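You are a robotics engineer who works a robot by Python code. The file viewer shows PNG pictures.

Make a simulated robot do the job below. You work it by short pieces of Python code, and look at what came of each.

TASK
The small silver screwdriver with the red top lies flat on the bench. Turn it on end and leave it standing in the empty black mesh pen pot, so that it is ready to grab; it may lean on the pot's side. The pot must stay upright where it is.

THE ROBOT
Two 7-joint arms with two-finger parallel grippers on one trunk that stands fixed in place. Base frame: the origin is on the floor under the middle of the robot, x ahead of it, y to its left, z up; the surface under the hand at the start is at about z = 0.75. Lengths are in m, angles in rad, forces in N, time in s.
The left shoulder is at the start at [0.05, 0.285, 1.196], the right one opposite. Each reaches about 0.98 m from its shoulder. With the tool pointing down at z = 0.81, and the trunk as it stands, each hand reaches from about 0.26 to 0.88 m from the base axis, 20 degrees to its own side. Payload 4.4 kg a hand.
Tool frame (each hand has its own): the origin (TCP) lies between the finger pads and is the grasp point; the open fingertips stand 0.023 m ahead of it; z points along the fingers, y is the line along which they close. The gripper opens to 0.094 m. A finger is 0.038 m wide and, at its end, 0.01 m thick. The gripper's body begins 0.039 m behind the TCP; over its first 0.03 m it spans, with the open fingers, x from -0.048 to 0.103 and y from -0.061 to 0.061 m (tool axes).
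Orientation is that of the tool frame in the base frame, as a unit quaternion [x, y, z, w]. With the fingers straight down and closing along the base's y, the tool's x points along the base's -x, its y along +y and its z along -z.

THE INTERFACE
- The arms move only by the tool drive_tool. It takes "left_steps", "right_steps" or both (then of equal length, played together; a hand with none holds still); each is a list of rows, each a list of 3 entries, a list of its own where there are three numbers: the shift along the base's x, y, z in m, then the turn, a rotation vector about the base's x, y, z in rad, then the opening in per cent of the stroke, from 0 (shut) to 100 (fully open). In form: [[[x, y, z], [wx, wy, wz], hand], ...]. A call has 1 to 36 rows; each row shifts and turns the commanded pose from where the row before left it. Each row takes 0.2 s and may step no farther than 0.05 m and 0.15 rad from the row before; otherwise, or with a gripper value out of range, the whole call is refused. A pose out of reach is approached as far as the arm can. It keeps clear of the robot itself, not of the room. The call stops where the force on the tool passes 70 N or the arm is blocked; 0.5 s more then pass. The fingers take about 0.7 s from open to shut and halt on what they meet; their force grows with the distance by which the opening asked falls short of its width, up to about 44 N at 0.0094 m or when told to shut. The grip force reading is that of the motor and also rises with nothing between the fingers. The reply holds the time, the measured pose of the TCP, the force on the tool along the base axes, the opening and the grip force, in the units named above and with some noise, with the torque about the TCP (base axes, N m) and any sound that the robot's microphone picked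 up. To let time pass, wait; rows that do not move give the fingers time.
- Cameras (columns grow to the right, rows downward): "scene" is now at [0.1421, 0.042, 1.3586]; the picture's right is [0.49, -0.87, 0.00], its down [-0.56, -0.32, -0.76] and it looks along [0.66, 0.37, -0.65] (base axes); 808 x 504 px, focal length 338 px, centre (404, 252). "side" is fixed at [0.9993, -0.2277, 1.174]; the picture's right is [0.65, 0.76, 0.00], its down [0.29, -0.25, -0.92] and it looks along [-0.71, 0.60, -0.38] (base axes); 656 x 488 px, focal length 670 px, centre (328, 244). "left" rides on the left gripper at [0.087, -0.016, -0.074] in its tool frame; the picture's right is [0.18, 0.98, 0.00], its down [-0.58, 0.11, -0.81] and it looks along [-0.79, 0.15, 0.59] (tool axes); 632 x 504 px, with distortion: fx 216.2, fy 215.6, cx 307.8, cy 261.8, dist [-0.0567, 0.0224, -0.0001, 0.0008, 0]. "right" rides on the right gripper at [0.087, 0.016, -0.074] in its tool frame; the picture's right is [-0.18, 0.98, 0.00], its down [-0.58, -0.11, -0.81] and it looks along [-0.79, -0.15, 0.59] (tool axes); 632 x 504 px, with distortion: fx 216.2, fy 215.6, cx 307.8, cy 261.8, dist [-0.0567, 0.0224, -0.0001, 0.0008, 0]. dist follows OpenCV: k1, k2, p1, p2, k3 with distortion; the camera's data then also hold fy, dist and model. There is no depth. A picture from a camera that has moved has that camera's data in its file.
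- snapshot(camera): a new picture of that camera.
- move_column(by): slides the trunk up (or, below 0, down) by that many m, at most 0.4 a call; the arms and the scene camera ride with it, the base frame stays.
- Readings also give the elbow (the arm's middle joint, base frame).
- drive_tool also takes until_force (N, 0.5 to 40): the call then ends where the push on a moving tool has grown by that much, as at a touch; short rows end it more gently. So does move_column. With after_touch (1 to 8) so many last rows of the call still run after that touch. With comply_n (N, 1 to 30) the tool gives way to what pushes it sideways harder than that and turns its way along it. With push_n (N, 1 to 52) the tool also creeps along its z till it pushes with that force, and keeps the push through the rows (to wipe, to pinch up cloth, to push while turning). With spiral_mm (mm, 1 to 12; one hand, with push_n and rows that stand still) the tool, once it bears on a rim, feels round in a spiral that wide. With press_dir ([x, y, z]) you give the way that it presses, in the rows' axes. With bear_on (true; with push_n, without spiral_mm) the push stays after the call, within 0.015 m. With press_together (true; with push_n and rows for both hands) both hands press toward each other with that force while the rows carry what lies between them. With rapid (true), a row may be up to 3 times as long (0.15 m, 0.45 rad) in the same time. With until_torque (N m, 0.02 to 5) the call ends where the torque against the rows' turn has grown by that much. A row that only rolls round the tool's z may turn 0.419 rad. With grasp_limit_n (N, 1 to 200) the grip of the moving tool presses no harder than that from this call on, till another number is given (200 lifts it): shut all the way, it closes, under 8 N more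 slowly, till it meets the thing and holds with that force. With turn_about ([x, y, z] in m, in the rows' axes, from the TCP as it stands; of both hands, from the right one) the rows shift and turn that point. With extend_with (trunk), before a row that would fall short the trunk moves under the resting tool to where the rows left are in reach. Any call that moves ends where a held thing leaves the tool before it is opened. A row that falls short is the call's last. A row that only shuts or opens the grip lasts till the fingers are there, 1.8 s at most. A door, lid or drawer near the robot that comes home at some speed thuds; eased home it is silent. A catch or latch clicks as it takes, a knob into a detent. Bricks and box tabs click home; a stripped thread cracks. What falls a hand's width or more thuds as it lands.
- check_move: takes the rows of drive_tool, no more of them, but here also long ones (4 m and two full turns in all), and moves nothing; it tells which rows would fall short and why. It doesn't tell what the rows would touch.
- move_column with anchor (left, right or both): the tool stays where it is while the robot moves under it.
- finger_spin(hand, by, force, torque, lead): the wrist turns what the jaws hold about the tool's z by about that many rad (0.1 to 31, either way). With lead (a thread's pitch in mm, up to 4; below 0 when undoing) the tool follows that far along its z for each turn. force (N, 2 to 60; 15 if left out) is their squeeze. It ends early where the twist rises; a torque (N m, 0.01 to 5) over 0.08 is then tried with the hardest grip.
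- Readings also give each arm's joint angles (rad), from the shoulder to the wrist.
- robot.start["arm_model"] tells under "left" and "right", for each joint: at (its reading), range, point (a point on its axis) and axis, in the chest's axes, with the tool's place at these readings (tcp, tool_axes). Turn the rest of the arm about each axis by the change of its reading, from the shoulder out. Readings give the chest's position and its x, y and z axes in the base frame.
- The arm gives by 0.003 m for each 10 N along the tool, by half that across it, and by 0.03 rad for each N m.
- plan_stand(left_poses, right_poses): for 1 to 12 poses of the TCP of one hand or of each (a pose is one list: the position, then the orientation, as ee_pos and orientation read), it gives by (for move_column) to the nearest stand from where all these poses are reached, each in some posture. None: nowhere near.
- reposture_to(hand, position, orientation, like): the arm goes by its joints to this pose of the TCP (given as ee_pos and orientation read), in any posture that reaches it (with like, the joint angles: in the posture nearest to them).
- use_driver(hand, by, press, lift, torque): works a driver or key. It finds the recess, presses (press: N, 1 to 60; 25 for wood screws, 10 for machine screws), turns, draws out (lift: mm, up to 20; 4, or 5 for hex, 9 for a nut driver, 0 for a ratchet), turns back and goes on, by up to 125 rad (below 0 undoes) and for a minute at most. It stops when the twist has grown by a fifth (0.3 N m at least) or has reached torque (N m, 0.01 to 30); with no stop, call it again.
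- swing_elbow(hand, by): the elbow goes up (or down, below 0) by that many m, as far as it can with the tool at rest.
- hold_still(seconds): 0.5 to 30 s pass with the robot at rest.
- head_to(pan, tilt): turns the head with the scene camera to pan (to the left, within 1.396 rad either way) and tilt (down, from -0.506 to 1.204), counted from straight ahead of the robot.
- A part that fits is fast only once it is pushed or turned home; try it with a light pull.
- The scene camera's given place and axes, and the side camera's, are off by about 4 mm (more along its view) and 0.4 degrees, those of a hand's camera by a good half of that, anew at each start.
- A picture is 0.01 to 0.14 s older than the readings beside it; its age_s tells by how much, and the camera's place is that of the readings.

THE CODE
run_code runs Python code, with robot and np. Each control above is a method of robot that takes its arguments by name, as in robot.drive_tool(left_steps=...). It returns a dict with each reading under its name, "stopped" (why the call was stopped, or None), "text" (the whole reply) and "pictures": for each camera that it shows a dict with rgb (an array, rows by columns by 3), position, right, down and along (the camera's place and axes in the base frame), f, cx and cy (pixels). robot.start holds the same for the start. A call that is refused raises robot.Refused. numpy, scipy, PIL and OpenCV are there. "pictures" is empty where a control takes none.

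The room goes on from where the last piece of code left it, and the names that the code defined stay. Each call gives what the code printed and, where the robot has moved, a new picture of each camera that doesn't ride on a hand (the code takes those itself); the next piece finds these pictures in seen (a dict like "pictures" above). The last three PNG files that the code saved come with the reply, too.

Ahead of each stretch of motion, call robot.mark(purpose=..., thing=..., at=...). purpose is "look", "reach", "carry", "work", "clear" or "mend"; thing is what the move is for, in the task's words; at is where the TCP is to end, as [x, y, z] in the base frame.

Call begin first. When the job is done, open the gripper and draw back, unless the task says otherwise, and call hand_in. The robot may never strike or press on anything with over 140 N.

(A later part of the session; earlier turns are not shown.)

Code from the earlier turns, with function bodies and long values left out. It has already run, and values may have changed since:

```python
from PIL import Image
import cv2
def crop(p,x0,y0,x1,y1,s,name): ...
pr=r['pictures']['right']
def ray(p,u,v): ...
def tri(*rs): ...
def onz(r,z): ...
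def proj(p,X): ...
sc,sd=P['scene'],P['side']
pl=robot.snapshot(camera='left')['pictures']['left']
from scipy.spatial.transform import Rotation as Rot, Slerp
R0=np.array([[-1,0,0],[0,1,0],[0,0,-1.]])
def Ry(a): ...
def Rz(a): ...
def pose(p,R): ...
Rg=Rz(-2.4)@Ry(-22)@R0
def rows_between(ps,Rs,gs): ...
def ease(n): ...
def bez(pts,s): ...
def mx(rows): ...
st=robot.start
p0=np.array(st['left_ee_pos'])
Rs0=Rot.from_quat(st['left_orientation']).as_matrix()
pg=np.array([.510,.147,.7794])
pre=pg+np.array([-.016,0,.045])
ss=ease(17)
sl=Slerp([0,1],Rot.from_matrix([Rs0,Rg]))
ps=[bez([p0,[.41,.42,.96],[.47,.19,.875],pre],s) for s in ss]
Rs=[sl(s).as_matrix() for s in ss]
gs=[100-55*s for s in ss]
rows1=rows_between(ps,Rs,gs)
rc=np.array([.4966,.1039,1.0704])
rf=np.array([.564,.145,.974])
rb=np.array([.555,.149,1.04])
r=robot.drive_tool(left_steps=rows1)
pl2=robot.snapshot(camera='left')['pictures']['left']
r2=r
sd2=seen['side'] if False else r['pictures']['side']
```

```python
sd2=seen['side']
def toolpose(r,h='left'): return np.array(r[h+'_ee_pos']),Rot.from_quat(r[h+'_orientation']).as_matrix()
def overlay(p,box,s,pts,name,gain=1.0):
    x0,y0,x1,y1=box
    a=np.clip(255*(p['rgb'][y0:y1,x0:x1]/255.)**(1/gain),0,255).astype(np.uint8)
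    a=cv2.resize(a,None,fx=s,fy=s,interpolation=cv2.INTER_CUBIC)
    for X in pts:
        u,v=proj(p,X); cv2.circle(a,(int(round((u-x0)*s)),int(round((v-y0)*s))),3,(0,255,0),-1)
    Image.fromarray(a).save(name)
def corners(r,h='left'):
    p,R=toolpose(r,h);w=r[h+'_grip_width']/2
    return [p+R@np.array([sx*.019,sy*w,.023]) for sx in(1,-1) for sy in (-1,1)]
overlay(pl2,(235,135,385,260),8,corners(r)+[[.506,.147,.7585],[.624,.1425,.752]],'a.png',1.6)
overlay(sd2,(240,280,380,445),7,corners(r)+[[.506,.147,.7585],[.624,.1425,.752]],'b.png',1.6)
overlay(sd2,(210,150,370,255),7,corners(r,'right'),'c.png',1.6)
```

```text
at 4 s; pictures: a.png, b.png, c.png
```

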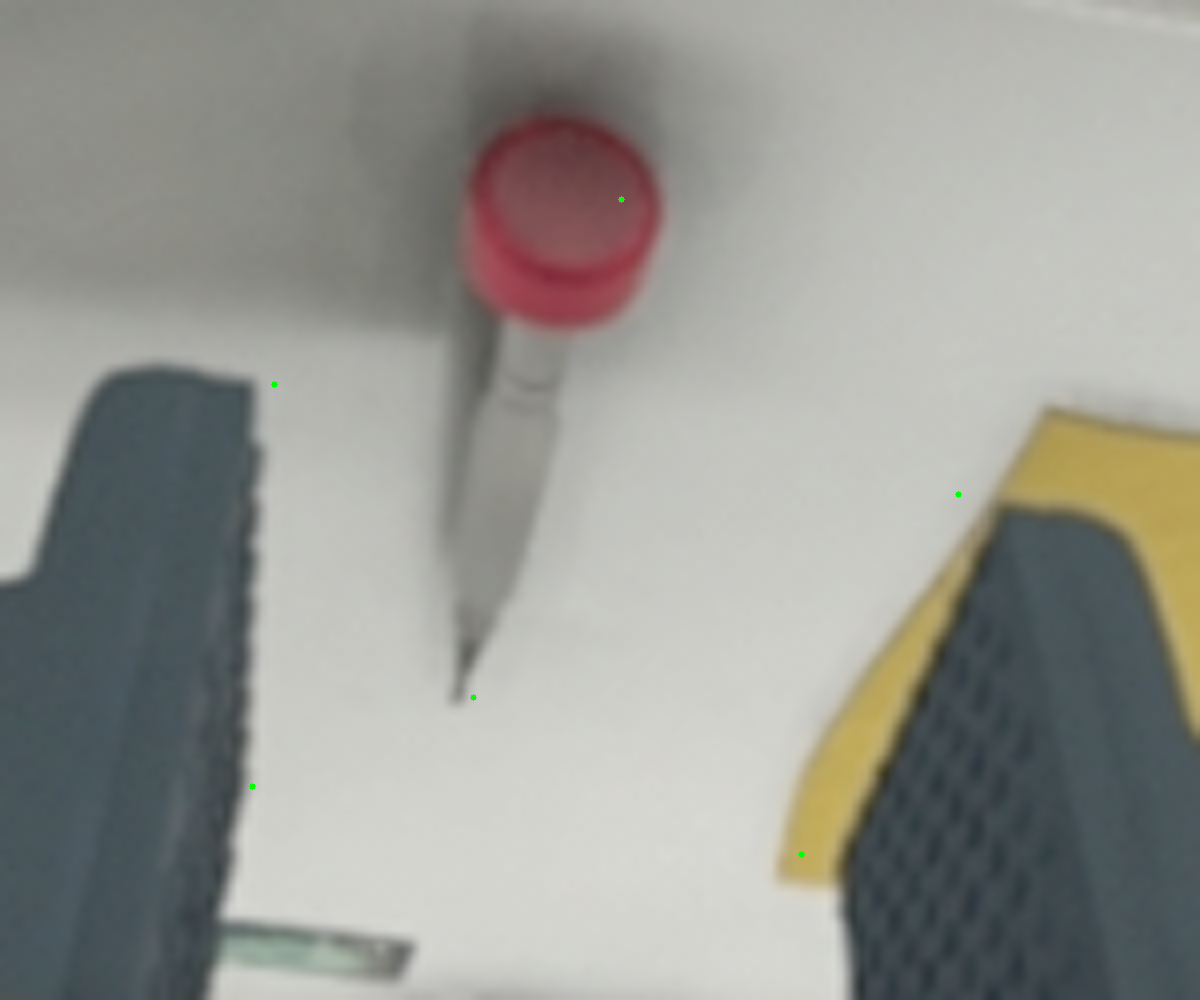

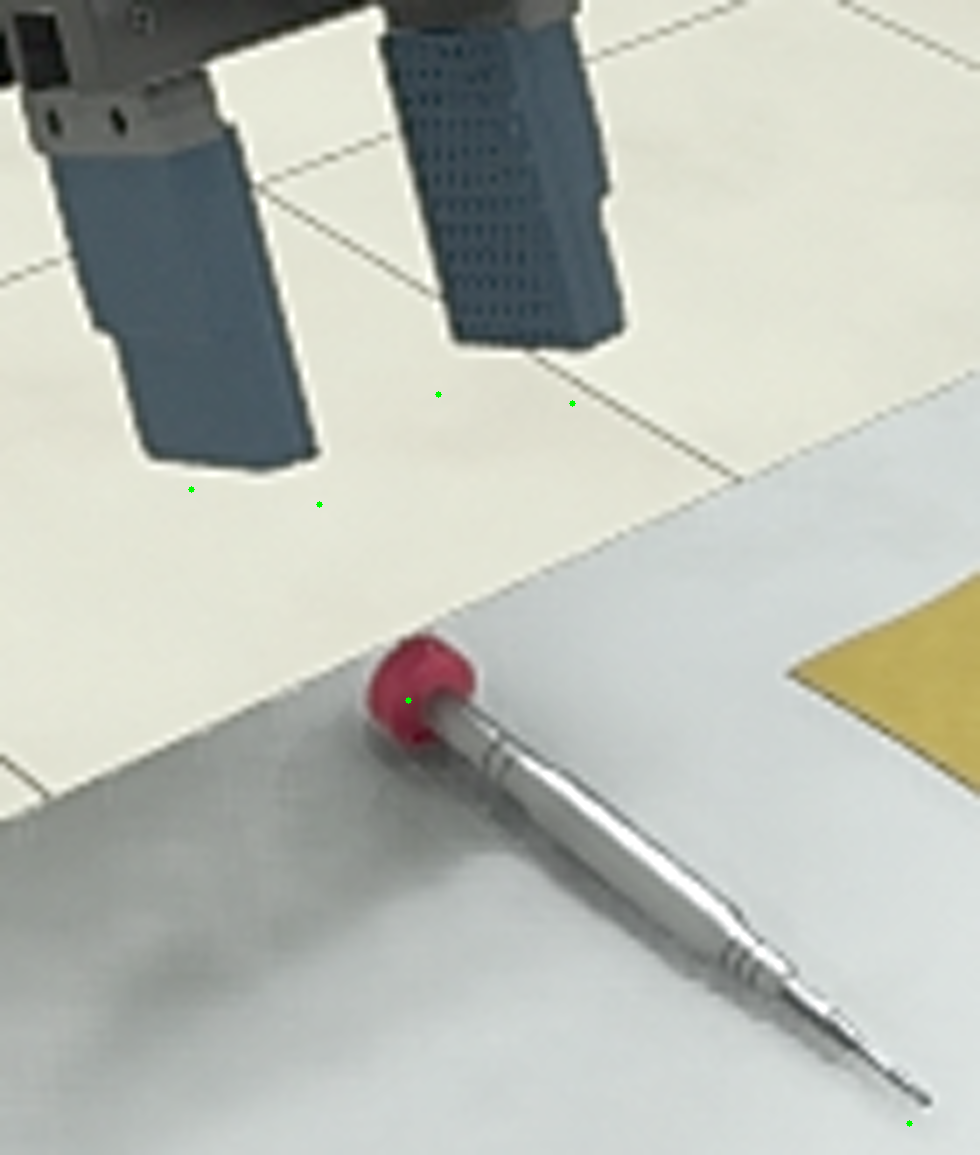

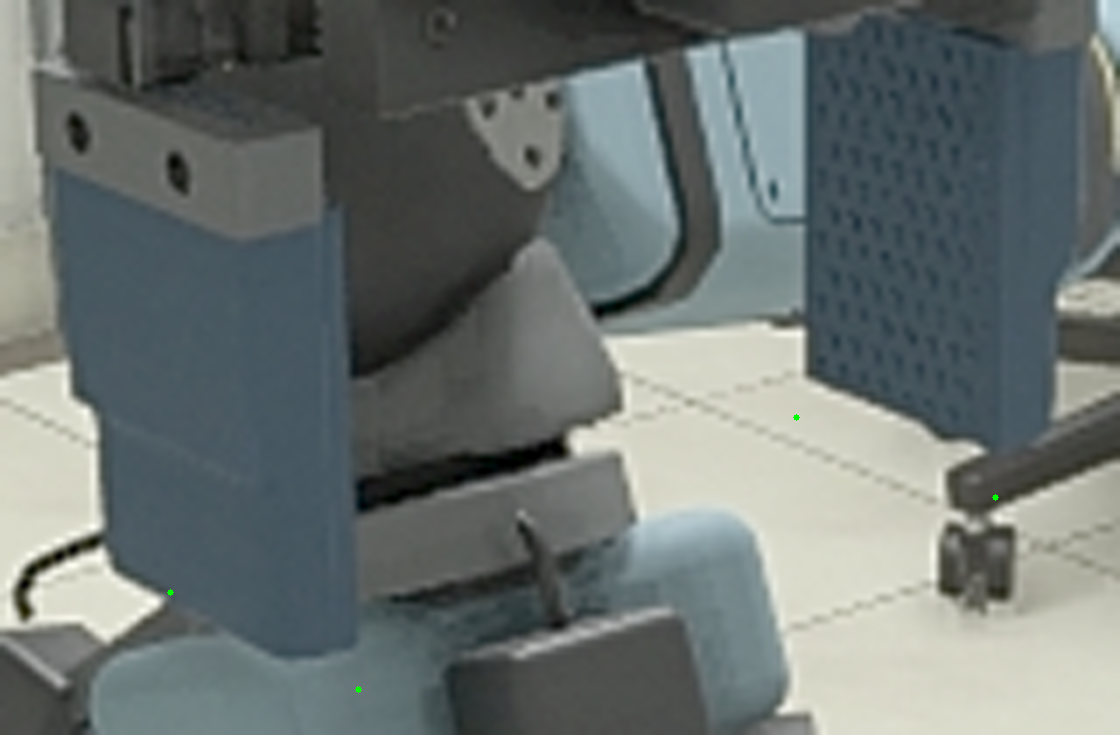

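```python
from scipy.optimize import least_squares
def adj(p,e,Rt=np.eye(3)):
    q=dict(p);Rr=Rot.from_rotvec(Rt@e[3:]).as_matrix()
    q['position']=p['position']+Rt@e[:3]
    for k in('right','down','along'): q[k]=Rr@p[k]
    return q
# views: name -> (picture, camera id, tool pose)
V={'sc':(sc,0,None),'sd':(sd,1,None),'pl':(pl,2,toolpose(st)),'pl2':(pl2,2,toolpose(r2)),'pr':(pr,3,toolpose(st,'right'))}
def c(x0,y0,s,X,Y): return (x0+X/s,y0+Y/s)
obs=[('sc','tip',c(420,310,10,498,150),.6),('sd','tip',c(240,280,7,930,1103),.5),('pr','tip',(350.5,125.5),.7),('pl','tip',(67.5,189.5),.8),('pl2','tip',c(235,135,8,456,703),.5),
('sc','cap',c(420,310,10,283,532),.4),('sd','cap',c(240,280,7,421,690),.4),('pl','cap',(5,123.5),1.2),('pl2','cap',c(235,135,8,564,222),.5),
('sc','A',c(420,310,10,98,349),.5),('sd','A',c(240,280,7,788,673),.5),('pr','A',(406.5,13.5),.7),('pl','A',(67.5,148.5),.8),('pl2','A',c(235,135,8,1046,407),.5),
('pl2','B',c(235,135,8,779,880),.6),('pr','B',(394.5,162.5),.7),('pl','B',(121.5,218.5),.8),('sc','B',(454,294.5),1.),
('pl2','C',(540,204),.8),('pl','C',(164.5,158),.8),('sd','C',(439,326.5),1.),('sc','C',(366.5,318.5),1.),
('pl2','D',(431.5,253),.8),('pr','D',(510.5,137),.8),('sd','D',(531,369),1.),('sc','D',(398.5,276.5),1.),
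('sc','top',c(290,235,12,367,287),.4),('sd','top',c(485,210,8,432,224),.6),('pl','top',(242,219.5),.8),
('sc','bot',c(290,235,12,430,610),.4),('sd','bot',c(485,210,8,374,718),.6),('pl','bot',(248.5,188),.7)]
# 'A' in scene is the corner at (430,345)
fobs=[('pl2',r2,'left',1,-1,c(235,135,8,253,381),.7),('pl2',r2,'left',1,1,c(235,135,8,1000,507),.7),('pl2',r2,'left',-1,1,c(235,135,8,840,868),1.),
('sd',r2,'left',1,1,c(240,280,7,455,342),.6),('sd',r2,'left',-1,-1,c(240,280,7,319,455),.6),
('sd',r2,'right',1,1,c(210,150,7,808,375),.6),('sd',r2,'right',-1,-1,c(210,150,7,357,642),.6),
('pr',st,'right',1,1,(396.5,175.5),1.),('pr',st,'right',1,-1,(211,205.5),1.),('pr',st,'right',-1,-1,(239.5,248),1.),
('pl',st,'left',1,-1,(218,175.5),1.),('pl',st,'left',1,1,(402.5,206),1.),('pl',st,'left',-1,1,(373.5,247),1.)]
names=['tip','cap','A','B','C','D','top','bot']
def solve():
    X0=[tri(*[ray(V[v][0],*uv) for v,n2,uv,s in obs if n2==n])[0] for n in names]
    def cams(x): return {k:adj(p,x[6*i:6*i+6],np.eye(3) if tp is None else tp[1]) for k,(p,i,tp) in V.items()}
    def f(x):
        C=cams(x);X=dict(zip(names,x[27:].reshape(-1,3)));res=[]
        for v,n,uv,s in obs: res+=list((np.array(proj(C[v],X[n]))-uv)/s)
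        for v,rr,h,sx,sy,uv,s in fobs:
            p,R=toolpose(rr,h);Y=p+R@np.array([sx*(.019+x[24]),sy*(rr[h+'_grip_width']/2+x[25]),.023+x[26]])
            res+=list((np.array(proj(C[v],Y))-uv)/s)
        for i,(a,b) in enumerate([(.004,.007),(.004,.007),(.0023,.004),(.0023,.004)]):
            res+=list(x[6*i:6*i+3]/a)+list(x[6*i+3:6*i+6]/b)
        res+=[x[24]/.001,x[25]/.002,x[26]/.0007]
        res+=list((X['top']-X['bot'])[:2]/.0005)
        return np.array(res)
    S=least_squares(f,np.r_[np.zeros(27),np.ravel(X0)],x_scale=.001,loss='soft_l1')
    return S,cams(S.x),dict(zip(names,S.x[27:].reshape(-1,3)))
S,C,X=solve()
print(S.cost,np.abs(S.fun).max());print(S.x[:24].reshape(4,6).round(4),S.x[24:27].round(4))
for n in names: print(n,X[n].round(4))
print(S.fun.round(1))
d=X['tip']-X['cap'];print(np.linalg.norm(d),np.degrees(np.arctan2(d[1],d[0])),np.degrees(np.arcsin(d[2]/np.linalg.norm(d))))
print('cap dia',194/8/216.2*((X['cap']-C['pl2']['position'])@C['pl2']['along']))
```

```text
36.99619916230183 11.41616179779195
[[-0.0003 -0.0026  0.0078 -0.0054 -0.0047  0.0025]
 [ 0.0017 -0.0014 -0.0004 -0.0077 -0.0035  0.0001]
 [-0.0017  0.0004  0.0025  0.0047 -0.0046  0.0031]
 [-0.0031  0.0014  0.0026  0.0015 -0.0009 -0.0027]] [-0.0002  0.0015 -0.0004]
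tip [0.6293 0.1391 0.7516]
cap [0.513  0.1421 0.7573]
A [0.5384 0.1956 0.7503]
B [0.6945 0.2047 0.7514]
C [0.5267 0.3525 0.7503]
D [0.6662 0.3487 0.7581]
top [0.5628 0.4982 0.8416]
bot [0.5629 0.4981 0.7519]
[  0.9  -0.3  -0.6  -0.1   0.    0.2   1.    0.3   0.4  -0.1   0.2   0.
   0.3   0.2  -1.5   0.    0.2  -0.    0.1  -0.8   0.1  -0.4  -0.1   0.3
  -0.4  -0.    0.1  -0.6   0.1  -0.    0.4   0.3  -0.1  -0.2   0.7   0.8
  -0.3  -0.1   0.3   0.1  -0.2  -0.7  -0.7   0.6  -0.8   1.2  -0.3 -11.4
   2.2  -0.2  -0.5   3.2  -0.6   0.    0.1   0.5  -1.4   1.    0.1  -0.3
  -0.9   0.1   1.8   0.3  -0.2  -0.5  -0.3  -1.6  -0.9  -0.9  -0.    0.2
   0.2   0.8   0.8  -1.8  -0.6   0.3   0.    0.3  -0.2  -0.5   0.4   0.2
   1.1   2.6   0.1   0.9   0.5   2.1  -0.1  -0.7   2.   -0.8  -0.7   0.4
   0.4  -0.4  -0.1  -1.1  -0.5   0.   -0.7   0.2   1.1   1.2  -1.2   0.8
  -1.3   0.6   1.1   0.4  -0.2  -0.7  -0.2   0.7  -0.6  -0.1   0.1]
0.11649043087228553 -1.4563042088076352 -2.7875911576116565
cap dia 0.016571847497312837
at 4 s; pictures: none, as the robot has not moved
```

```python
obs=[o for o in obs if o[1]!='D'];names.remove('D')
S,C,X=solve()
print(S.cost,np.abs(S.fun).max());print(S.x[:24].reshape(4,6).round(4),S.x[24:27].round(4))
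cov=np.linalg.inv(S.jac.T@S.jac);sig=np.sqrt(np.diag(cov))[27:].reshape(-1,3)
for n,s in zip(names,sig): print(n,X[n].round(4),s.round(4))
d=X['tip']-X['cap'];print(np.linalg.norm(d),np.degrees(np.arctan2(d[1],d[0])),np.degrees(np.arcsin(d[2]/np.linalg.norm(d))))
for z in(.757,.758,.759): print(onz(ray(C['pl2'],*c(235,135,8,564,222)),z),onz(ray(C['sd'],*c(240,280,7,421,690)),z))
```

```text
21.0591346403964 2.4662226273111116
[[-0.0007 -0.0025  0.0071 -0.0056 -0.0058  0.0027]
 [ 0.0011 -0.001  -0.0006 -0.0081 -0.0036 -0.0001]
 [-0.0018  0.0003  0.0022  0.0051 -0.0028  0.0017]
 [-0.0029  0.0014  0.0024  0.0007 -0.0012 -0.0011]] [-0.0002  0.0015 -0.0004]
tip [0.6292 0.1392 0.7515] [0.0008 0.0006 0.0009]
cap [0.513  0.1421 0.7572] [0.0007 0.0004 0.0009]
A [0.5384 0.1957 0.7502] [0.0007 0.0005 0.0009]
B [0.6949 0.2049 0.7509] [0.0015 0.0009 0.0016]
C [0.5263 0.3526 0.7501] [0.0011 0.0012 0.0013]
top [0.5627 0.4981 0.8413] [0.0013 0.0018 0.0017]
bot [0.5628 0.498  0.7516] [0.0013 0.0018 0.0018]
0.11643705848370184 -1.4153161125278468 -2.803495346966875
[0.5132 0.142  0.757 ] [0.5125 0.1423 0.757 ]
[0.512 0.142 0.758] [0.5137 0.1414 0.758 ]
[0.5108 0.1419 0.759 ] [0.5149 0.1405 0.759 ]
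at 4 s; pictures: none, as the robot has not moved
```

```python
def go(r,via,Rend,g0,g1,n):
    p,R=toolpose(r);ss=ease(n);sl=Slerp([0,1],Rot.from_matrix([R,Rend]))
    return rows_between([bez([p]+via,s) for s in ss],[sl(s).as_matrix() for s in ss],[g0+(g1-g0)*s for s in ss])
Rg=Rz(-1.4)@Ry(-22)@R0
pg=np.array([.5168,.142,.7792])
rows=go(r2,[pg+[-.004,0,.025],pg],Rg,45,33,6)
robot.mark(purpose="reach",thing="small silver screwdriver with the red top",at=pg.tolist())
r3=robot.drive_tool(left_steps=rows)
print(r3['text'])
def lcam(r):
    p=robot.snapshot(camera='left')['pictures']['left']
    return adj(p,S.x[12:18],toolpose(r)[1])
def scam(): return adj(robot.snapshot(camera='side')['pictures']['side'],S.x[6:12])
pl3=lcam(r3);sd3=scam()
overlay(pl3,(235,145,385,290),7,corners(r3)+[X['cap'],X['tip']],'a.png',1.6)
overlay(sd3,(250,320,390,450),7,corners(r3)+[X['cap'],X['tip']],'b.png',1.6)
p,R=toolpose(r3);print(R.T@(X['cap']-p),[q.round(4) for q in corners(r3)])
```

```text
clock: 5.9
left_ee_pos: [0.5163, 0.1429, 0.7801]
left_orientation: [0.016, 0.982, -0.003, 0.191]
left_force: [-0.1, -0.4, -1.6]
left_torque: [0.01, -0.02, -0.01]
left_grip_width: 0.0309
left_finger_force: 0.1
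left_joint angles: [0.515, 0.522, -0.984, 1.916, 0.4, -1.532, 0.984]
left_elbow: [0.2402, 0.4783, 0.8757]
right_ee_pos: [0.5832, 0.0878, 0.9967]
right_orientation: [0.001, 1.0, 0.0, 0.0]
right_force: [0.0, -0.6, 0.5]
right_torque: [-0.02, 0.01, -0.01]
right_grip_width: 0.0943
right_finger_force: 0.1
right_joint angles: [1.487, 0.073, -1.55, 1.405, -1.656, 1.571, -1.81]
right_elbow: [0.4695, -0.2965, 1.1598]
left joints allow a turn about the tool's z of: [5.061, -2.094]
trunk travel left (down, up): [-0.275, 0.288]
chest position: [0.0005, 0.0008, 1.1945]
chest axes: [[1.0, 0.0, 0.0], [0.0, 1.0, 0.0], [0.0, 0.0, 1.0]]
head pan, tilt: [0.513, 0.705]
[ 0.01165125 -0.00093346  0.01997119] [array([0.5068, 0.1278, 0.7517]), array([0.5078, 0.1586, 0.7517]), array([0.542 , 0.1266, 0.7659]), array([0.543 , 0.1575, 0.7659])]
at 6 s; pictures: scene, side, a.png, b.png
```

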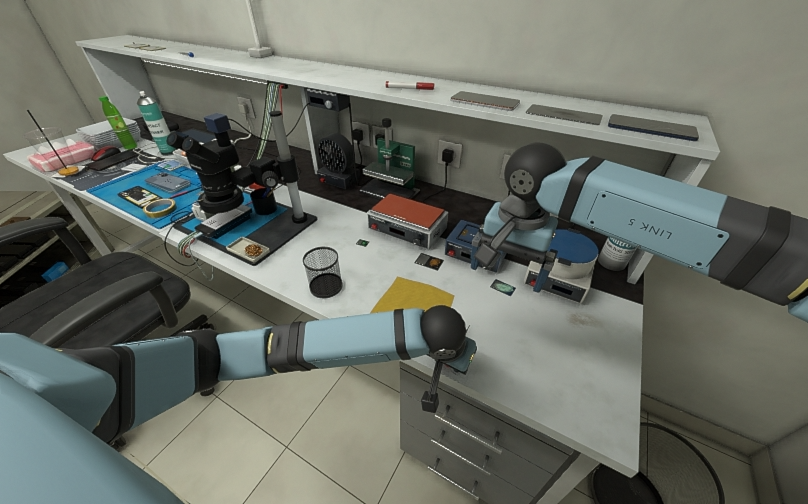

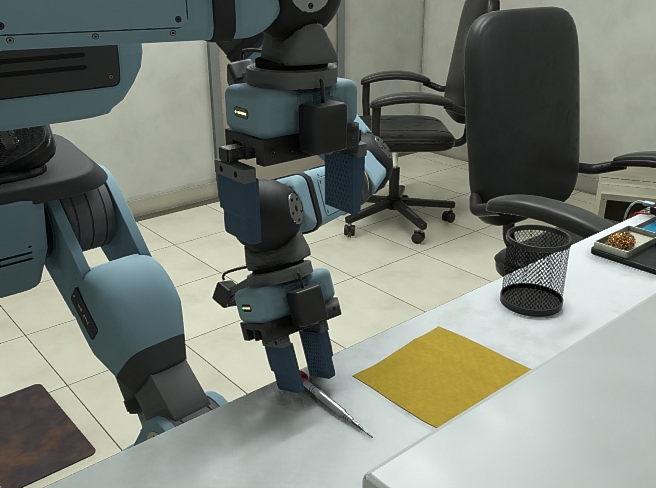

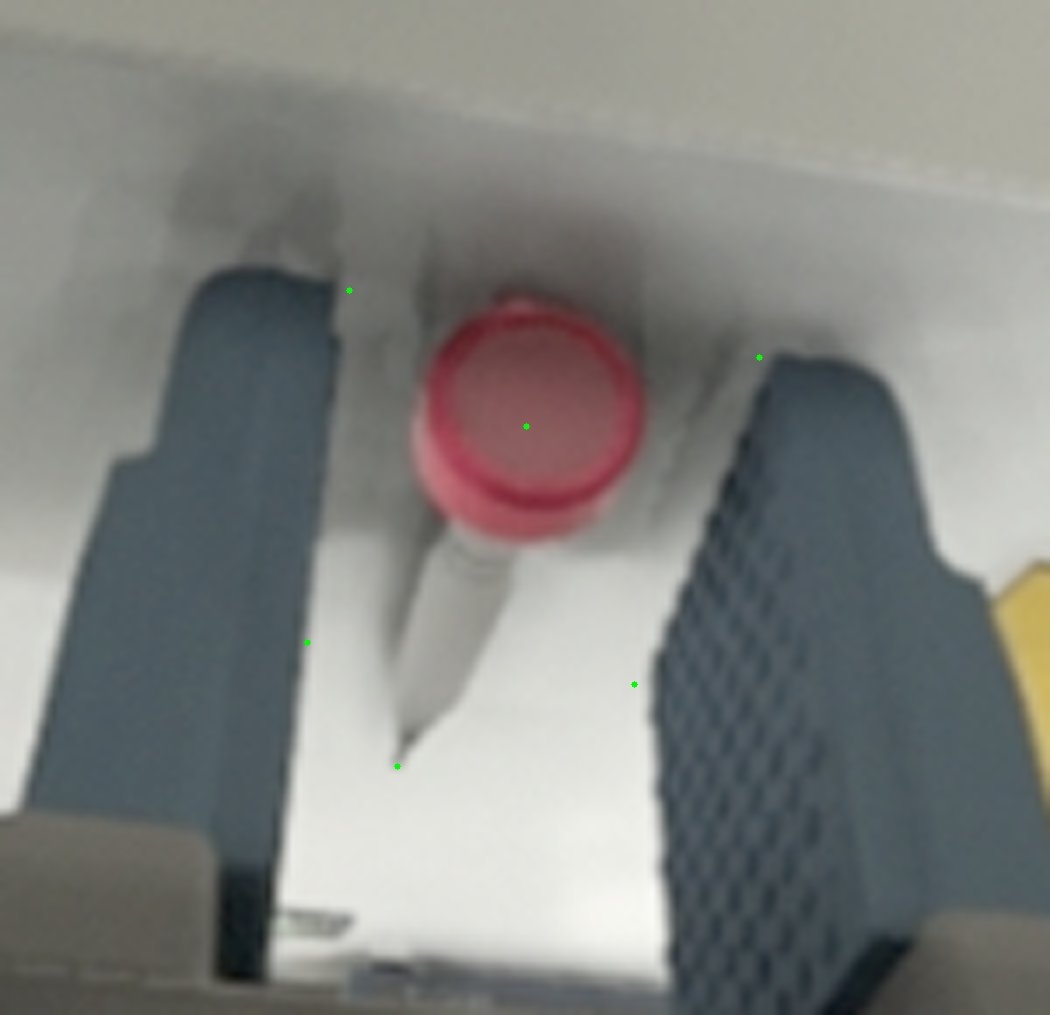

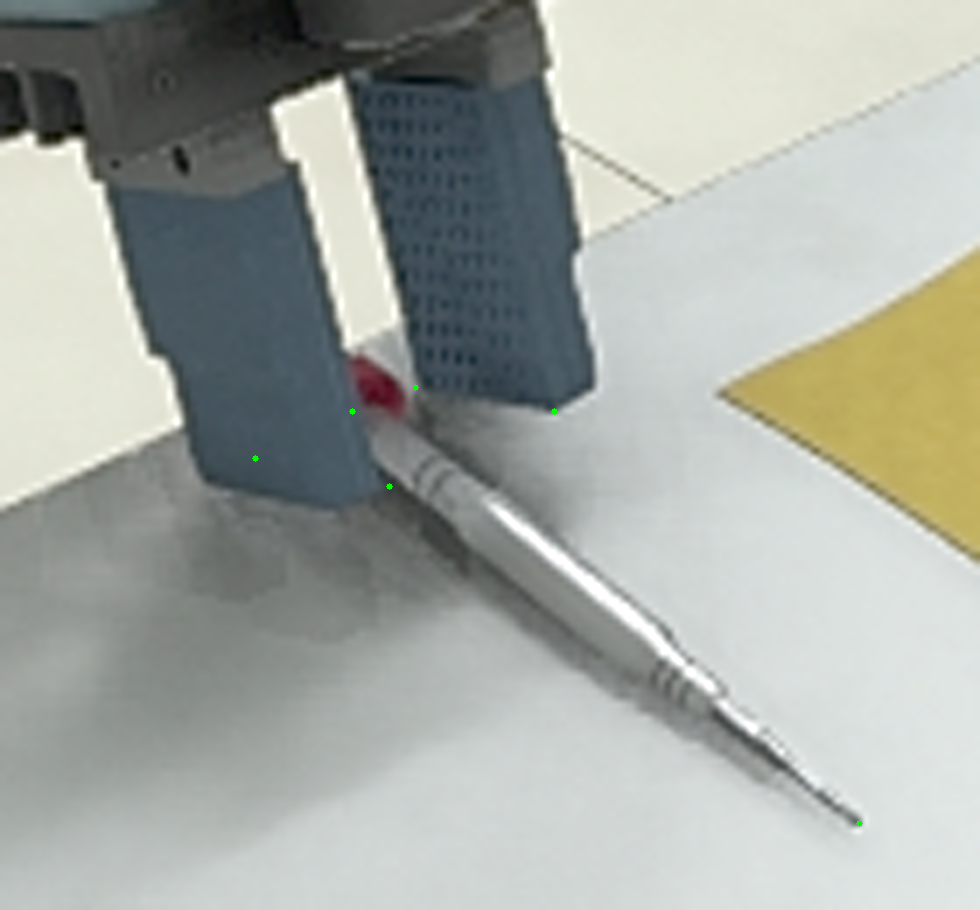

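```python
pg=np.array(r3['left_ee_pos'])+[.0015,-.0009,-.0012]
robot.mark(purpose="reach",thing="small silver screwdriver with the red top",at=pg.tolist())
r4=robot.drive_tool(left_steps=[[[.0015,-.0009,-.0012],[0,0,0],26],[[0,0,0],[0,0,0],0]],grasp_limit_n=28)
print(r4['text'])
pl4=lcam(r4);sd4=scam()
overlay(pl4,(235,145,385,290),7,corners(r4)+[X['cap'],X['tip']],'a.png',1.6)
overlay(sd4,(250,320,390,450),7,corners(r4)+[X['cap'],X['tip']],'b.png',1.6)
p,R=toolpose(r4);print(R.T@(X['cap']-p),R.T@(X['tip']-p),[q.round(4) for q in corners(r4)])
```

```text
clock: 7.2
left_ee_pos: [0.5173, 0.1414, 0.7802]
left_orientation: [0.011, 0.982, -0.002, 0.191]
left_force: [0.7, -0.2, 0.5]
left_torque: [0.01, 0.03, 0.01]
left_grip_width: 0.0143
left_finger_force: 24.1
left_joint angles: [0.515, 0.515, -0.984, 1.909, 0.394, -1.534, 0.991]
left_elbow: [0.2439, 0.4775, 0.8774]
right_ee_pos: [0.5832, 0.0878, 0.9966]
right_orientation: [0.001, 1.0, 0.0, 0.0]
right_force: [-0.8, 0.6, -0.2]
right_torque: [-0.02, 0.02, 0.01]
right_grip_width: 0.0943
right_finger_force: 0.1
right_joint angles: [1.487, 0.073, -1.55, 1.405, -1.656, 1.571, -1.81]
right_elbow: [0.4695, -0.2965, 1.1598]
left joints allow a turn about the tool's z of: [5.061, -2.094]
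trunk travel left (down, up): [-0.275, 0.288]
chest position: [0.0005, 0.0008, 1.1945]
chest axes: [[1.0, 0.0, 0.0], [0.0, 1.0, 0.0], [0.0, 0.0, 1.0]]
head pan, tilt: [0.513, 0.705]
[0.01265543 0.0005764  0.01967346] [-0.09302904  0.00030121  0.06854375] [array([0.5081, 0.1345, 0.7518]), array([0.5085, 0.1488, 0.7518]), array([0.5434, 0.1337, 0.766 ]), array([0.5437, 0.148 , 0.766 ])]
at 7 s; pictures: scene, side, a.png, b.png
```

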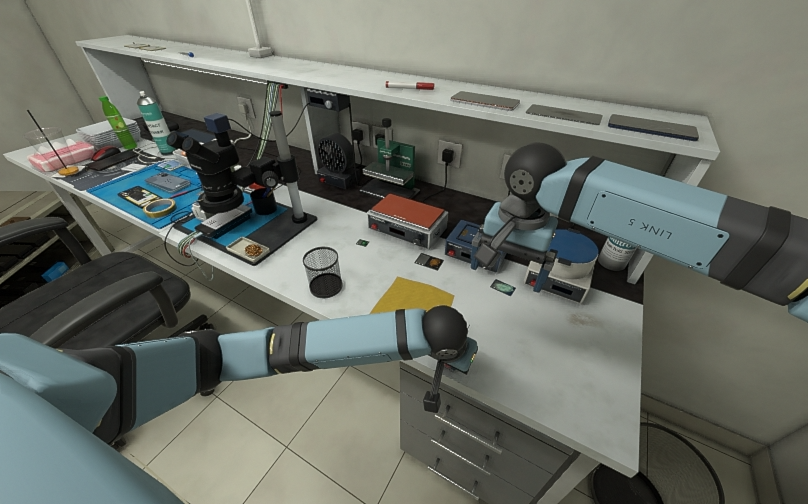

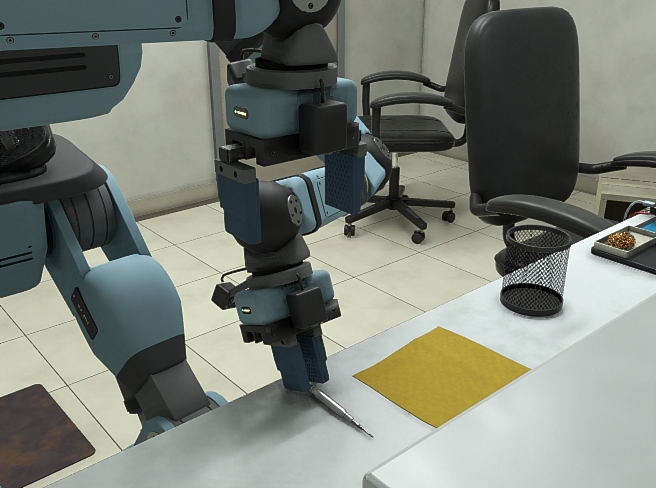

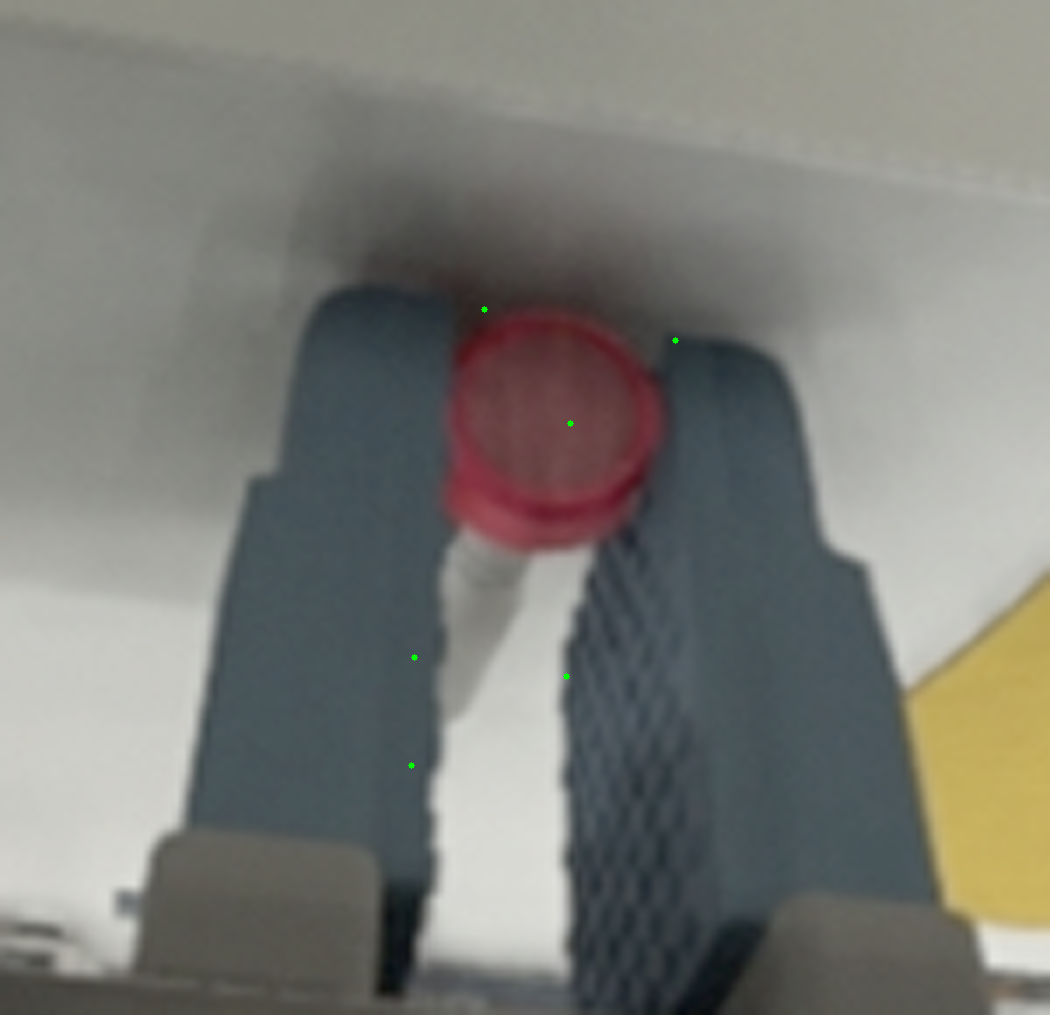

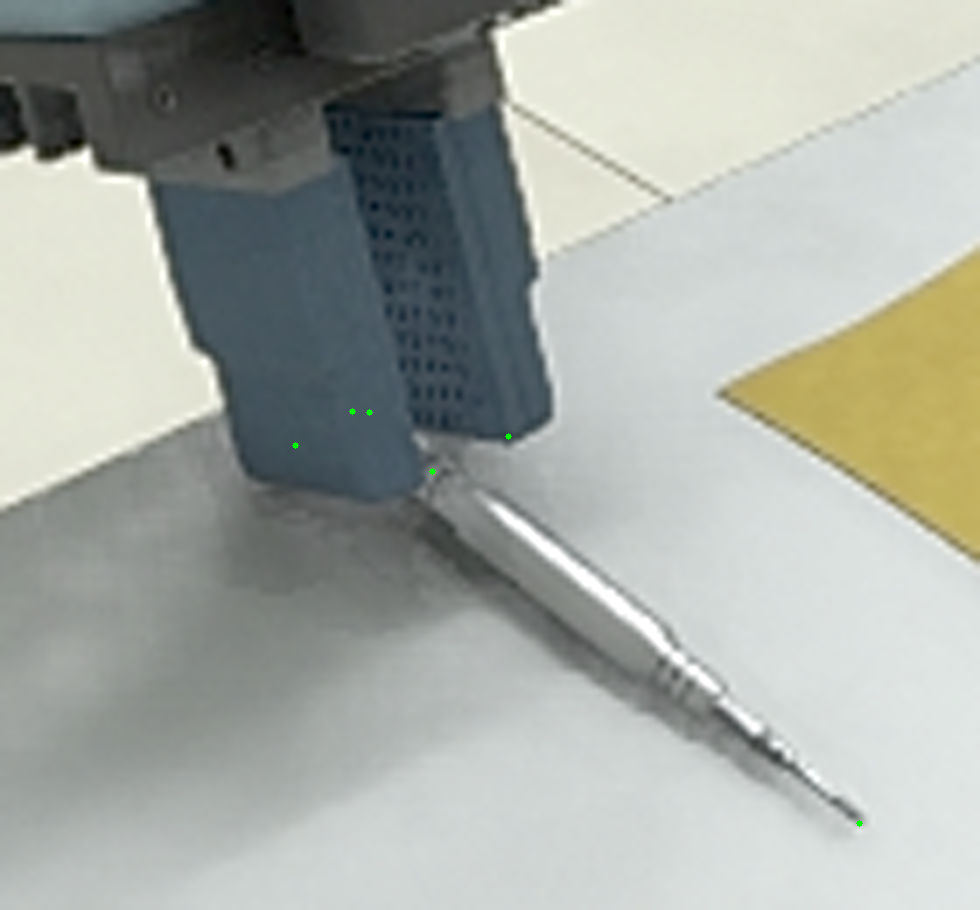

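```python
p4,R4=toolpose(r4)
capT=R4.T@(X['cap']-p4);tipT=R4.T@(X['tip']-p4);capT[1]=tipT[1]=0
yaw=65;u=np.array([np.cos(np.radians(yaw)),np.sin(np.radians(yaw)),0])
Rf=Rz(yaw)@Ry(46)@R0
pot=np.array([.5627,.498,0])
tip_h=pot+.004*u+[0,0,.868]
ph=tip_h-Rf@tipT
print(ph, Rf@(tipT-capT))
robot.mark(purpose="carry",thing="small silver screwdriver with the red top",at=ph.tolist())
r5=robot.drive_tool(left_steps=[[[0,0,.006],[0,0,0],0],[[0,.003,.012],[0,0,0],0],[[0,.006,.012],[0,0,0],0]])
print(r5['text'])
pl5=lcam(r5);sd5=scam();p,R=toolpose(r5)
overlay(pl5,(235,145,385,290),7,[p+R@capT,p+R@tipT],'a.png',1.6)
overlay(sd5,(250,300,390,450),7,[p+R@capT,p+R@tipT],'b.png',1.6)
```

```text
[0.55791716 0.48774317 0.98253398] [ 0.01616949  0.03467557 -0.1099712 ]
clock: 8.3
left_ee_pos: [0.5194, 0.1495, 0.8082]
left_orientation: [0.011, 0.982, -0.002, 0.191]
left_force: [-0.3, -0.3, 0.0]
left_torque: [-0.01, 0.01, 0.0]
left_grip_width: 0.0143
left_finger_force: 24.7
left_joint angles: [0.546, 0.539, -0.969, 1.96, 0.44, -1.585, 0.993]
left_elbow: [0.2494, 0.4842, 0.8866]
right_ee_pos: [0.5832, 0.0878, 0.9966]
right_orientation: [0.001, 1.0, 0.0, 0.0]
right_force: [0.3, -0.2, -0.3]
right_torque: [0.01, -0.02, -0.01]
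right_grip_width: 0.0943
right_finger_force: 0.1
right_joint angles: [1.485, 0.073, -1.55, 1.405, -1.656, 1.571, -1.81]
right_elbow: [0.4695, -0.2965, 1.1598]
left joints allow a turn about the tool's z of: [5.061, -2.269]
trunk travel left (down, up): [-0.275, 0.288]
chest position: [0.0005, 0.0008, 1.1947]
chest axes: [[1.0, 0.0, 0.0], [0.0, 1.0, 0.0], [0.0, 0.0, 1.0]]
head pan, tilt: [0.513, 0.705]
at 8 s; pictures: scene, side, a.png, b.png
```

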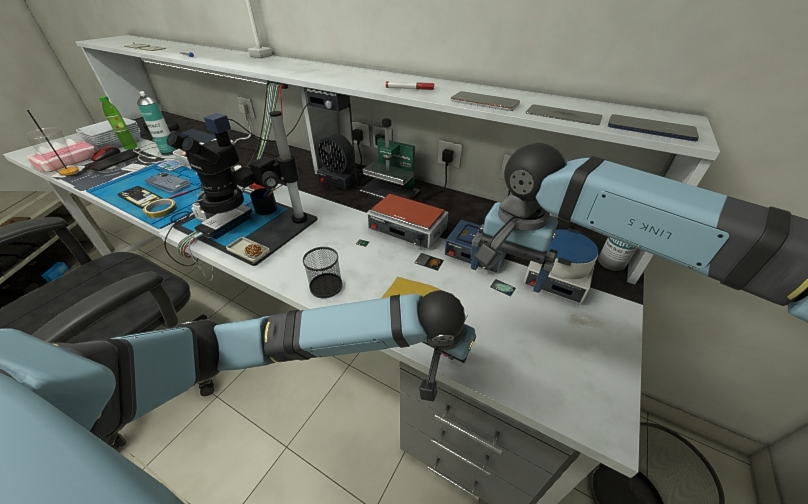

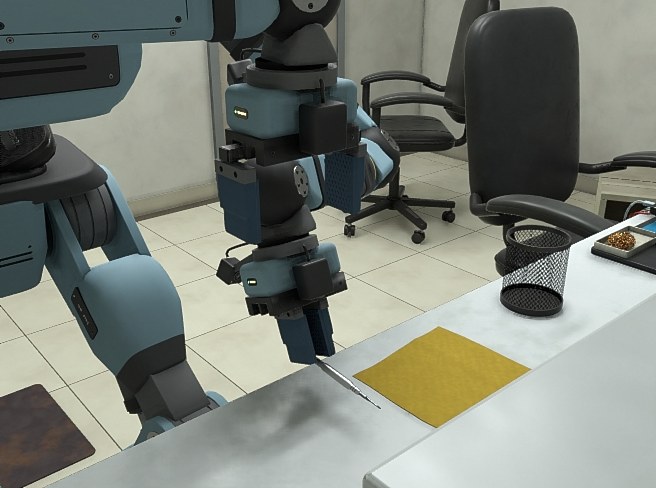

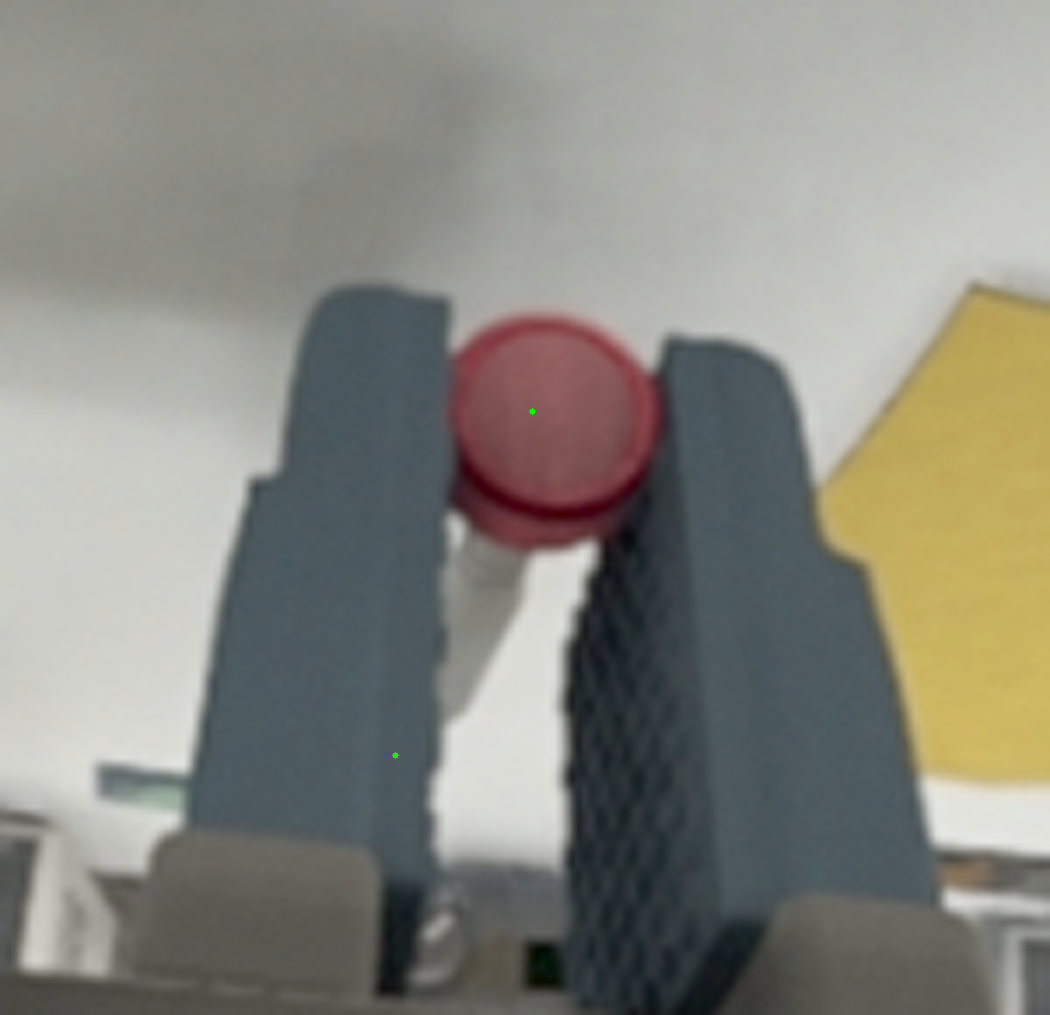

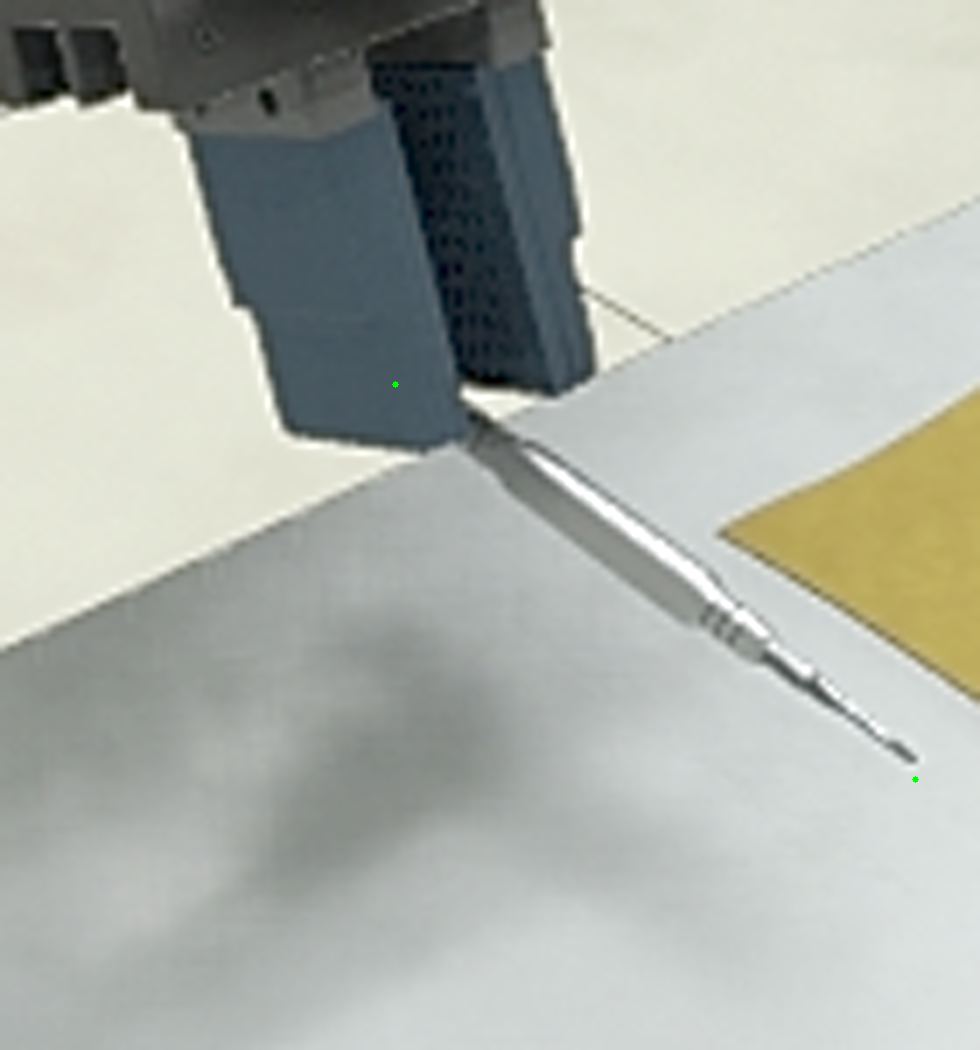

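```python
print('eyepiece',tri(ray(C['sc'],90+490/5,70+372/5),ray(C['pl'],1030/2,722/2)))
p5,R5=toolpose(r5)
n=20;ss=ease(n);sl=Slerp([0,1],Rot.from_matrix([R5,Rf]))
ps=[bez([p5,[.50,.23,.86],[.53,.40,1.0],ph],s) for s in ss]
fr=lambda s: np.clip(0.5*s+0.5*s*s*(3-2*s),0,1)
Rs=[sl(fr(s)).as_matrix() for s in ss]
rows2=rows_between(ps,Rs,[0]*(n+1));print(mx(rows2))
print(robot.check_move(left_steps=rows2)['text'])
for p,R in zip(ps,Rs):
    w=p-.162*R[:,2];t=p+R@tipT;cm=p+R@np.array([.087,-.016,-.074]);b=p+R@np.array([-.03,-.06,-.08])
    print(p.round(3),'tip',t.round(3),'w',w.round(3),[round(float(min(np.linalg.norm(a-q) for q in (rc,rf,rb))),3) for a in (w,cm,b)],round(float(np.linalg.norm((t-pot)[:2])),3))
```

```text
eyepiece (array([0.5734, 0.9083, 1.0364]), [0.0173, 0.0173])
(np.float64(0.02989946594835537), np.float64(0.1323134956065173))
every row is in reach
[0.519 0.15  0.808] tip [0.631 0.147 0.78 ] w [0.459 0.151 0.958] [0.107, 0.201, 0.109] 0.358
[0.518 0.155 0.812] tip [0.63  0.154 0.782] w [0.459 0.157 0.963] [0.106, 0.198, 0.103] 0.351
[0.517 0.163 0.817] tip [0.628 0.163 0.785] w [0.461 0.166 0.969] [0.105, 0.194, 0.093] 0.341
[0.515 0.174 0.825] tip [0.625 0.177 0.789] w [0.464 0.178 0.978] [0.106, 0.187, 0.081] 0.327
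[0.514 0.187 0.834] tip [0.622 0.193 0.794] w [0.468 0.193 0.989] [0.108, 0.18, 0.066] 0.31
[0.513 0.204 0.845] tip [0.619 0.213 0.8  ] w [0.475 0.212 1.003] [0.109, 0.171, 0.052] 0.29
[0.513 0.222 0.859] tip [0.615 0.236 0.807] w [0.484 0.235 1.017] [0.114, 0.163, 0.047] 0.267
[0.514 0.243 0.873] tip [0.611 0.262 0.814] w [0.495 0.261 1.033] [0.128, 0.157, 0.061] 0.241
[0.516 0.266 0.889] tip [0.606 0.288 0.821] w [0.507 0.291 1.049] [0.15, 0.156, 0.089] 0.214
[0.518 0.291 0.905] tip [0.601 0.316 0.829] w [0.521 0.324 1.064] [0.18, 0.159, 0.123] 0.186
[0.521 0.316 0.921] tip [0.594 0.343 0.836] w [0.534 0.358 1.077] [0.213, 0.163, 0.159] 0.158
[0.525 0.341 0.936] tip [0.588 0.369 0.844] w [0.548 0.393 1.088] [0.249, 0.175, 0.193] 0.131
[0.529 0.366 0.95 ] tip [0.582 0.394 0.851] w [0.56  0.428 1.096] [0.284, 0.194, 0.228] 0.106
[0.533 0.389 0.961] tip [0.576 0.416 0.858] w [0.57  0.461 1.102] [0.318, 0.217, 0.262] 0.083
[0.538 0.411 0.971] tip [0.572 0.435 0.863] w [0.58  0.491 1.105] [0.349, 0.24, 0.292] 0.063
[0.542 0.43  0.977] tip [0.568 0.452 0.867] w [0.587 0.518 1.106] [0.376, 0.263, 0.319] 0.046
[0.546 0.447 0.981] tip [0.566 0.467 0.869] w [0.593 0.541 1.105] [0.399, 0.283, 0.343] 0.031
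[0.55  0.462 0.984] tip [0.565 0.479 0.87 ] w [0.598 0.56  1.103] [0.418, 0.3, 0.362] 0.019
[0.553 0.473 0.984] tip [0.564 0.489 0.87 ] w [0.602 0.575 1.1  ] [0.433, 0.314, 0.377] 0.009
[0.556 0.482 0.983] tip [0.564 0.496 0.869] w [0.605 0.586 1.097] [0.444, 0.324, 0.388] 0.002
[0.558 0.488 0.983] tip [0.564 0.502 0.868] w [0.607 0.593 1.095] [0.451, 0.331, 0.396] 0.004
at 8 s; pictures: scene, side
```

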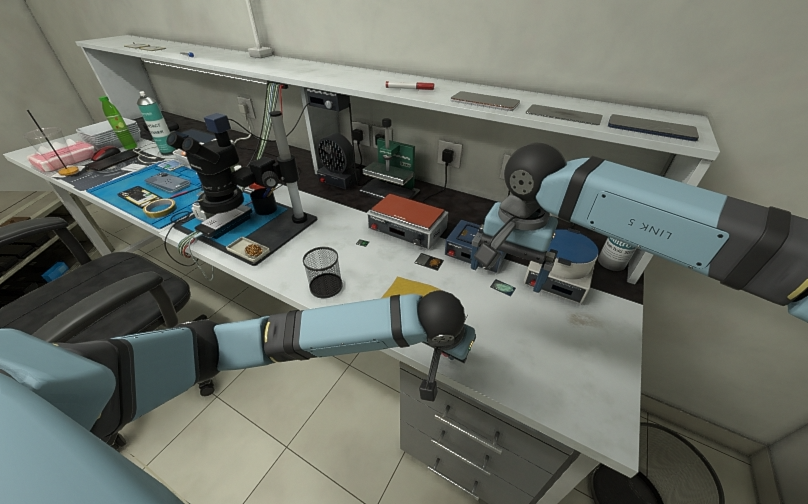

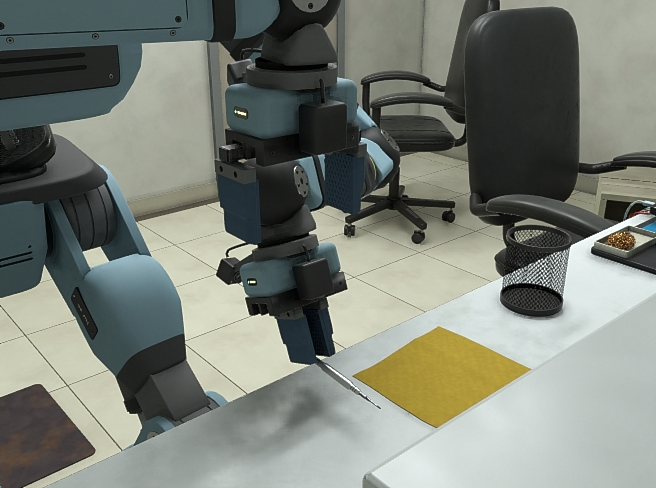

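```python
ps=[bez([p5,[.505,.28,.835],[.53,.40,1.01],ph],s) for s in ss]
rows2=rows_between(ps,Rs,[0]*(n+1));print(mx(rows2))
cl=[]
for p,R in zip(ps,Rs):
    t=p+R@tipT
    cl.append([min(np.linalg.norm(a-q) for q in (rc,rf,rb)) for a in (p-.162*R[:,2],p+R@np.array([-.03,-.06,-.08]))]+[t[2]-(.845 if np.linalg.norm((t-pot)[:2])<.06 else .752)])
cl=np.min(cl,0);print(cl)
ck=robot.check_move(left_steps=rows2)['text'];print(ck)
assert cl[0]>.10 and cl[1]>.06 and cl[2]>.015 and 'every row' in ck
robot.mark(purpose="carry",thing="small silver screwdriver with the red top",at=ph.tolist())
r6=robot.drive_tool(left_steps=rows2)
print(r6['text'])
pl6=lcam(r6);sd6=scam();p,R=toolpose(r6)
sc6=adj(robot.snapshot(camera='scene')['pictures']['scene'],S.x[0:6])
ring=lambda z,rad,cen=pot:[np.array([cen[0]+rad*np.cos(a),cen[1]+rad*np.sin(a),z]) for a in np.linspace(0,2*np.pi,16,endpoint=False)]
pts=[p+R@capT,p+R@tipT]+ring(.844,.041)+ring(.75,.042)
overlay(pl6,(170,110,450,320),4,pts,'a.png',1.5)
overlay(sd6,(470,90,630,325),5,pts,'b.png',1.5)
overlay(sc6,(270,180,370,305),8,pts,'c.png',1.3)
```

```text
(np.float64(0.029073369176191115), np.float64(0.1323134956065173))
[0.10618623 0.06273331 0.01863285]
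every row is in reach
clock: 12.6
left_ee_pos: [0.5562, 0.4864, 0.9823]
left_orientation: [-0.493, 0.776, -0.214, -0.33]
left_force: [0.0, -0.2, 0.7]
left_torque: [-0.01, 0.0, -0.01]
left_grip_width: 0.0143
left_finger_force: 24.6
left_joint angles: [0.733, 1.04, -0.585, 1.44, 1.972, -1.866, 1.492]
left_elbow: [0.2123, 0.6413, 1.0418]
right_ee_pos: [0.5832, 0.0879, 0.9967]
right_orientation: [0.001, 1.0, 0.0, 0.0]
right_force: [0.2, -0.4, 0.1]
right_torque: [-0.02, -0.01, 0.01]
right_grip_width: 0.0943
right_finger_force: 0.0
right_joint angles: [1.485, 0.073, -1.55, 1.405, -1.656, 1.571, -1.81]
right_elbow: [0.4695, -0.2965, 1.1598]
left joints allow a turn about the tool's z of: [4.538, -1.571]
trunk travel left (down, up): [-0.275, 0.288]
chest position: [0.0005, 0.0009, 1.195]
chest axes: [[1.0, 0.0, 0.0], [0.0, 1.0, -0.0001], [0.0, 0.0001, 1.0]]
head pan, tilt: [0.513, 0.705]
at 13 s; pictures: scene, side, a.png, b.png, c.png
```

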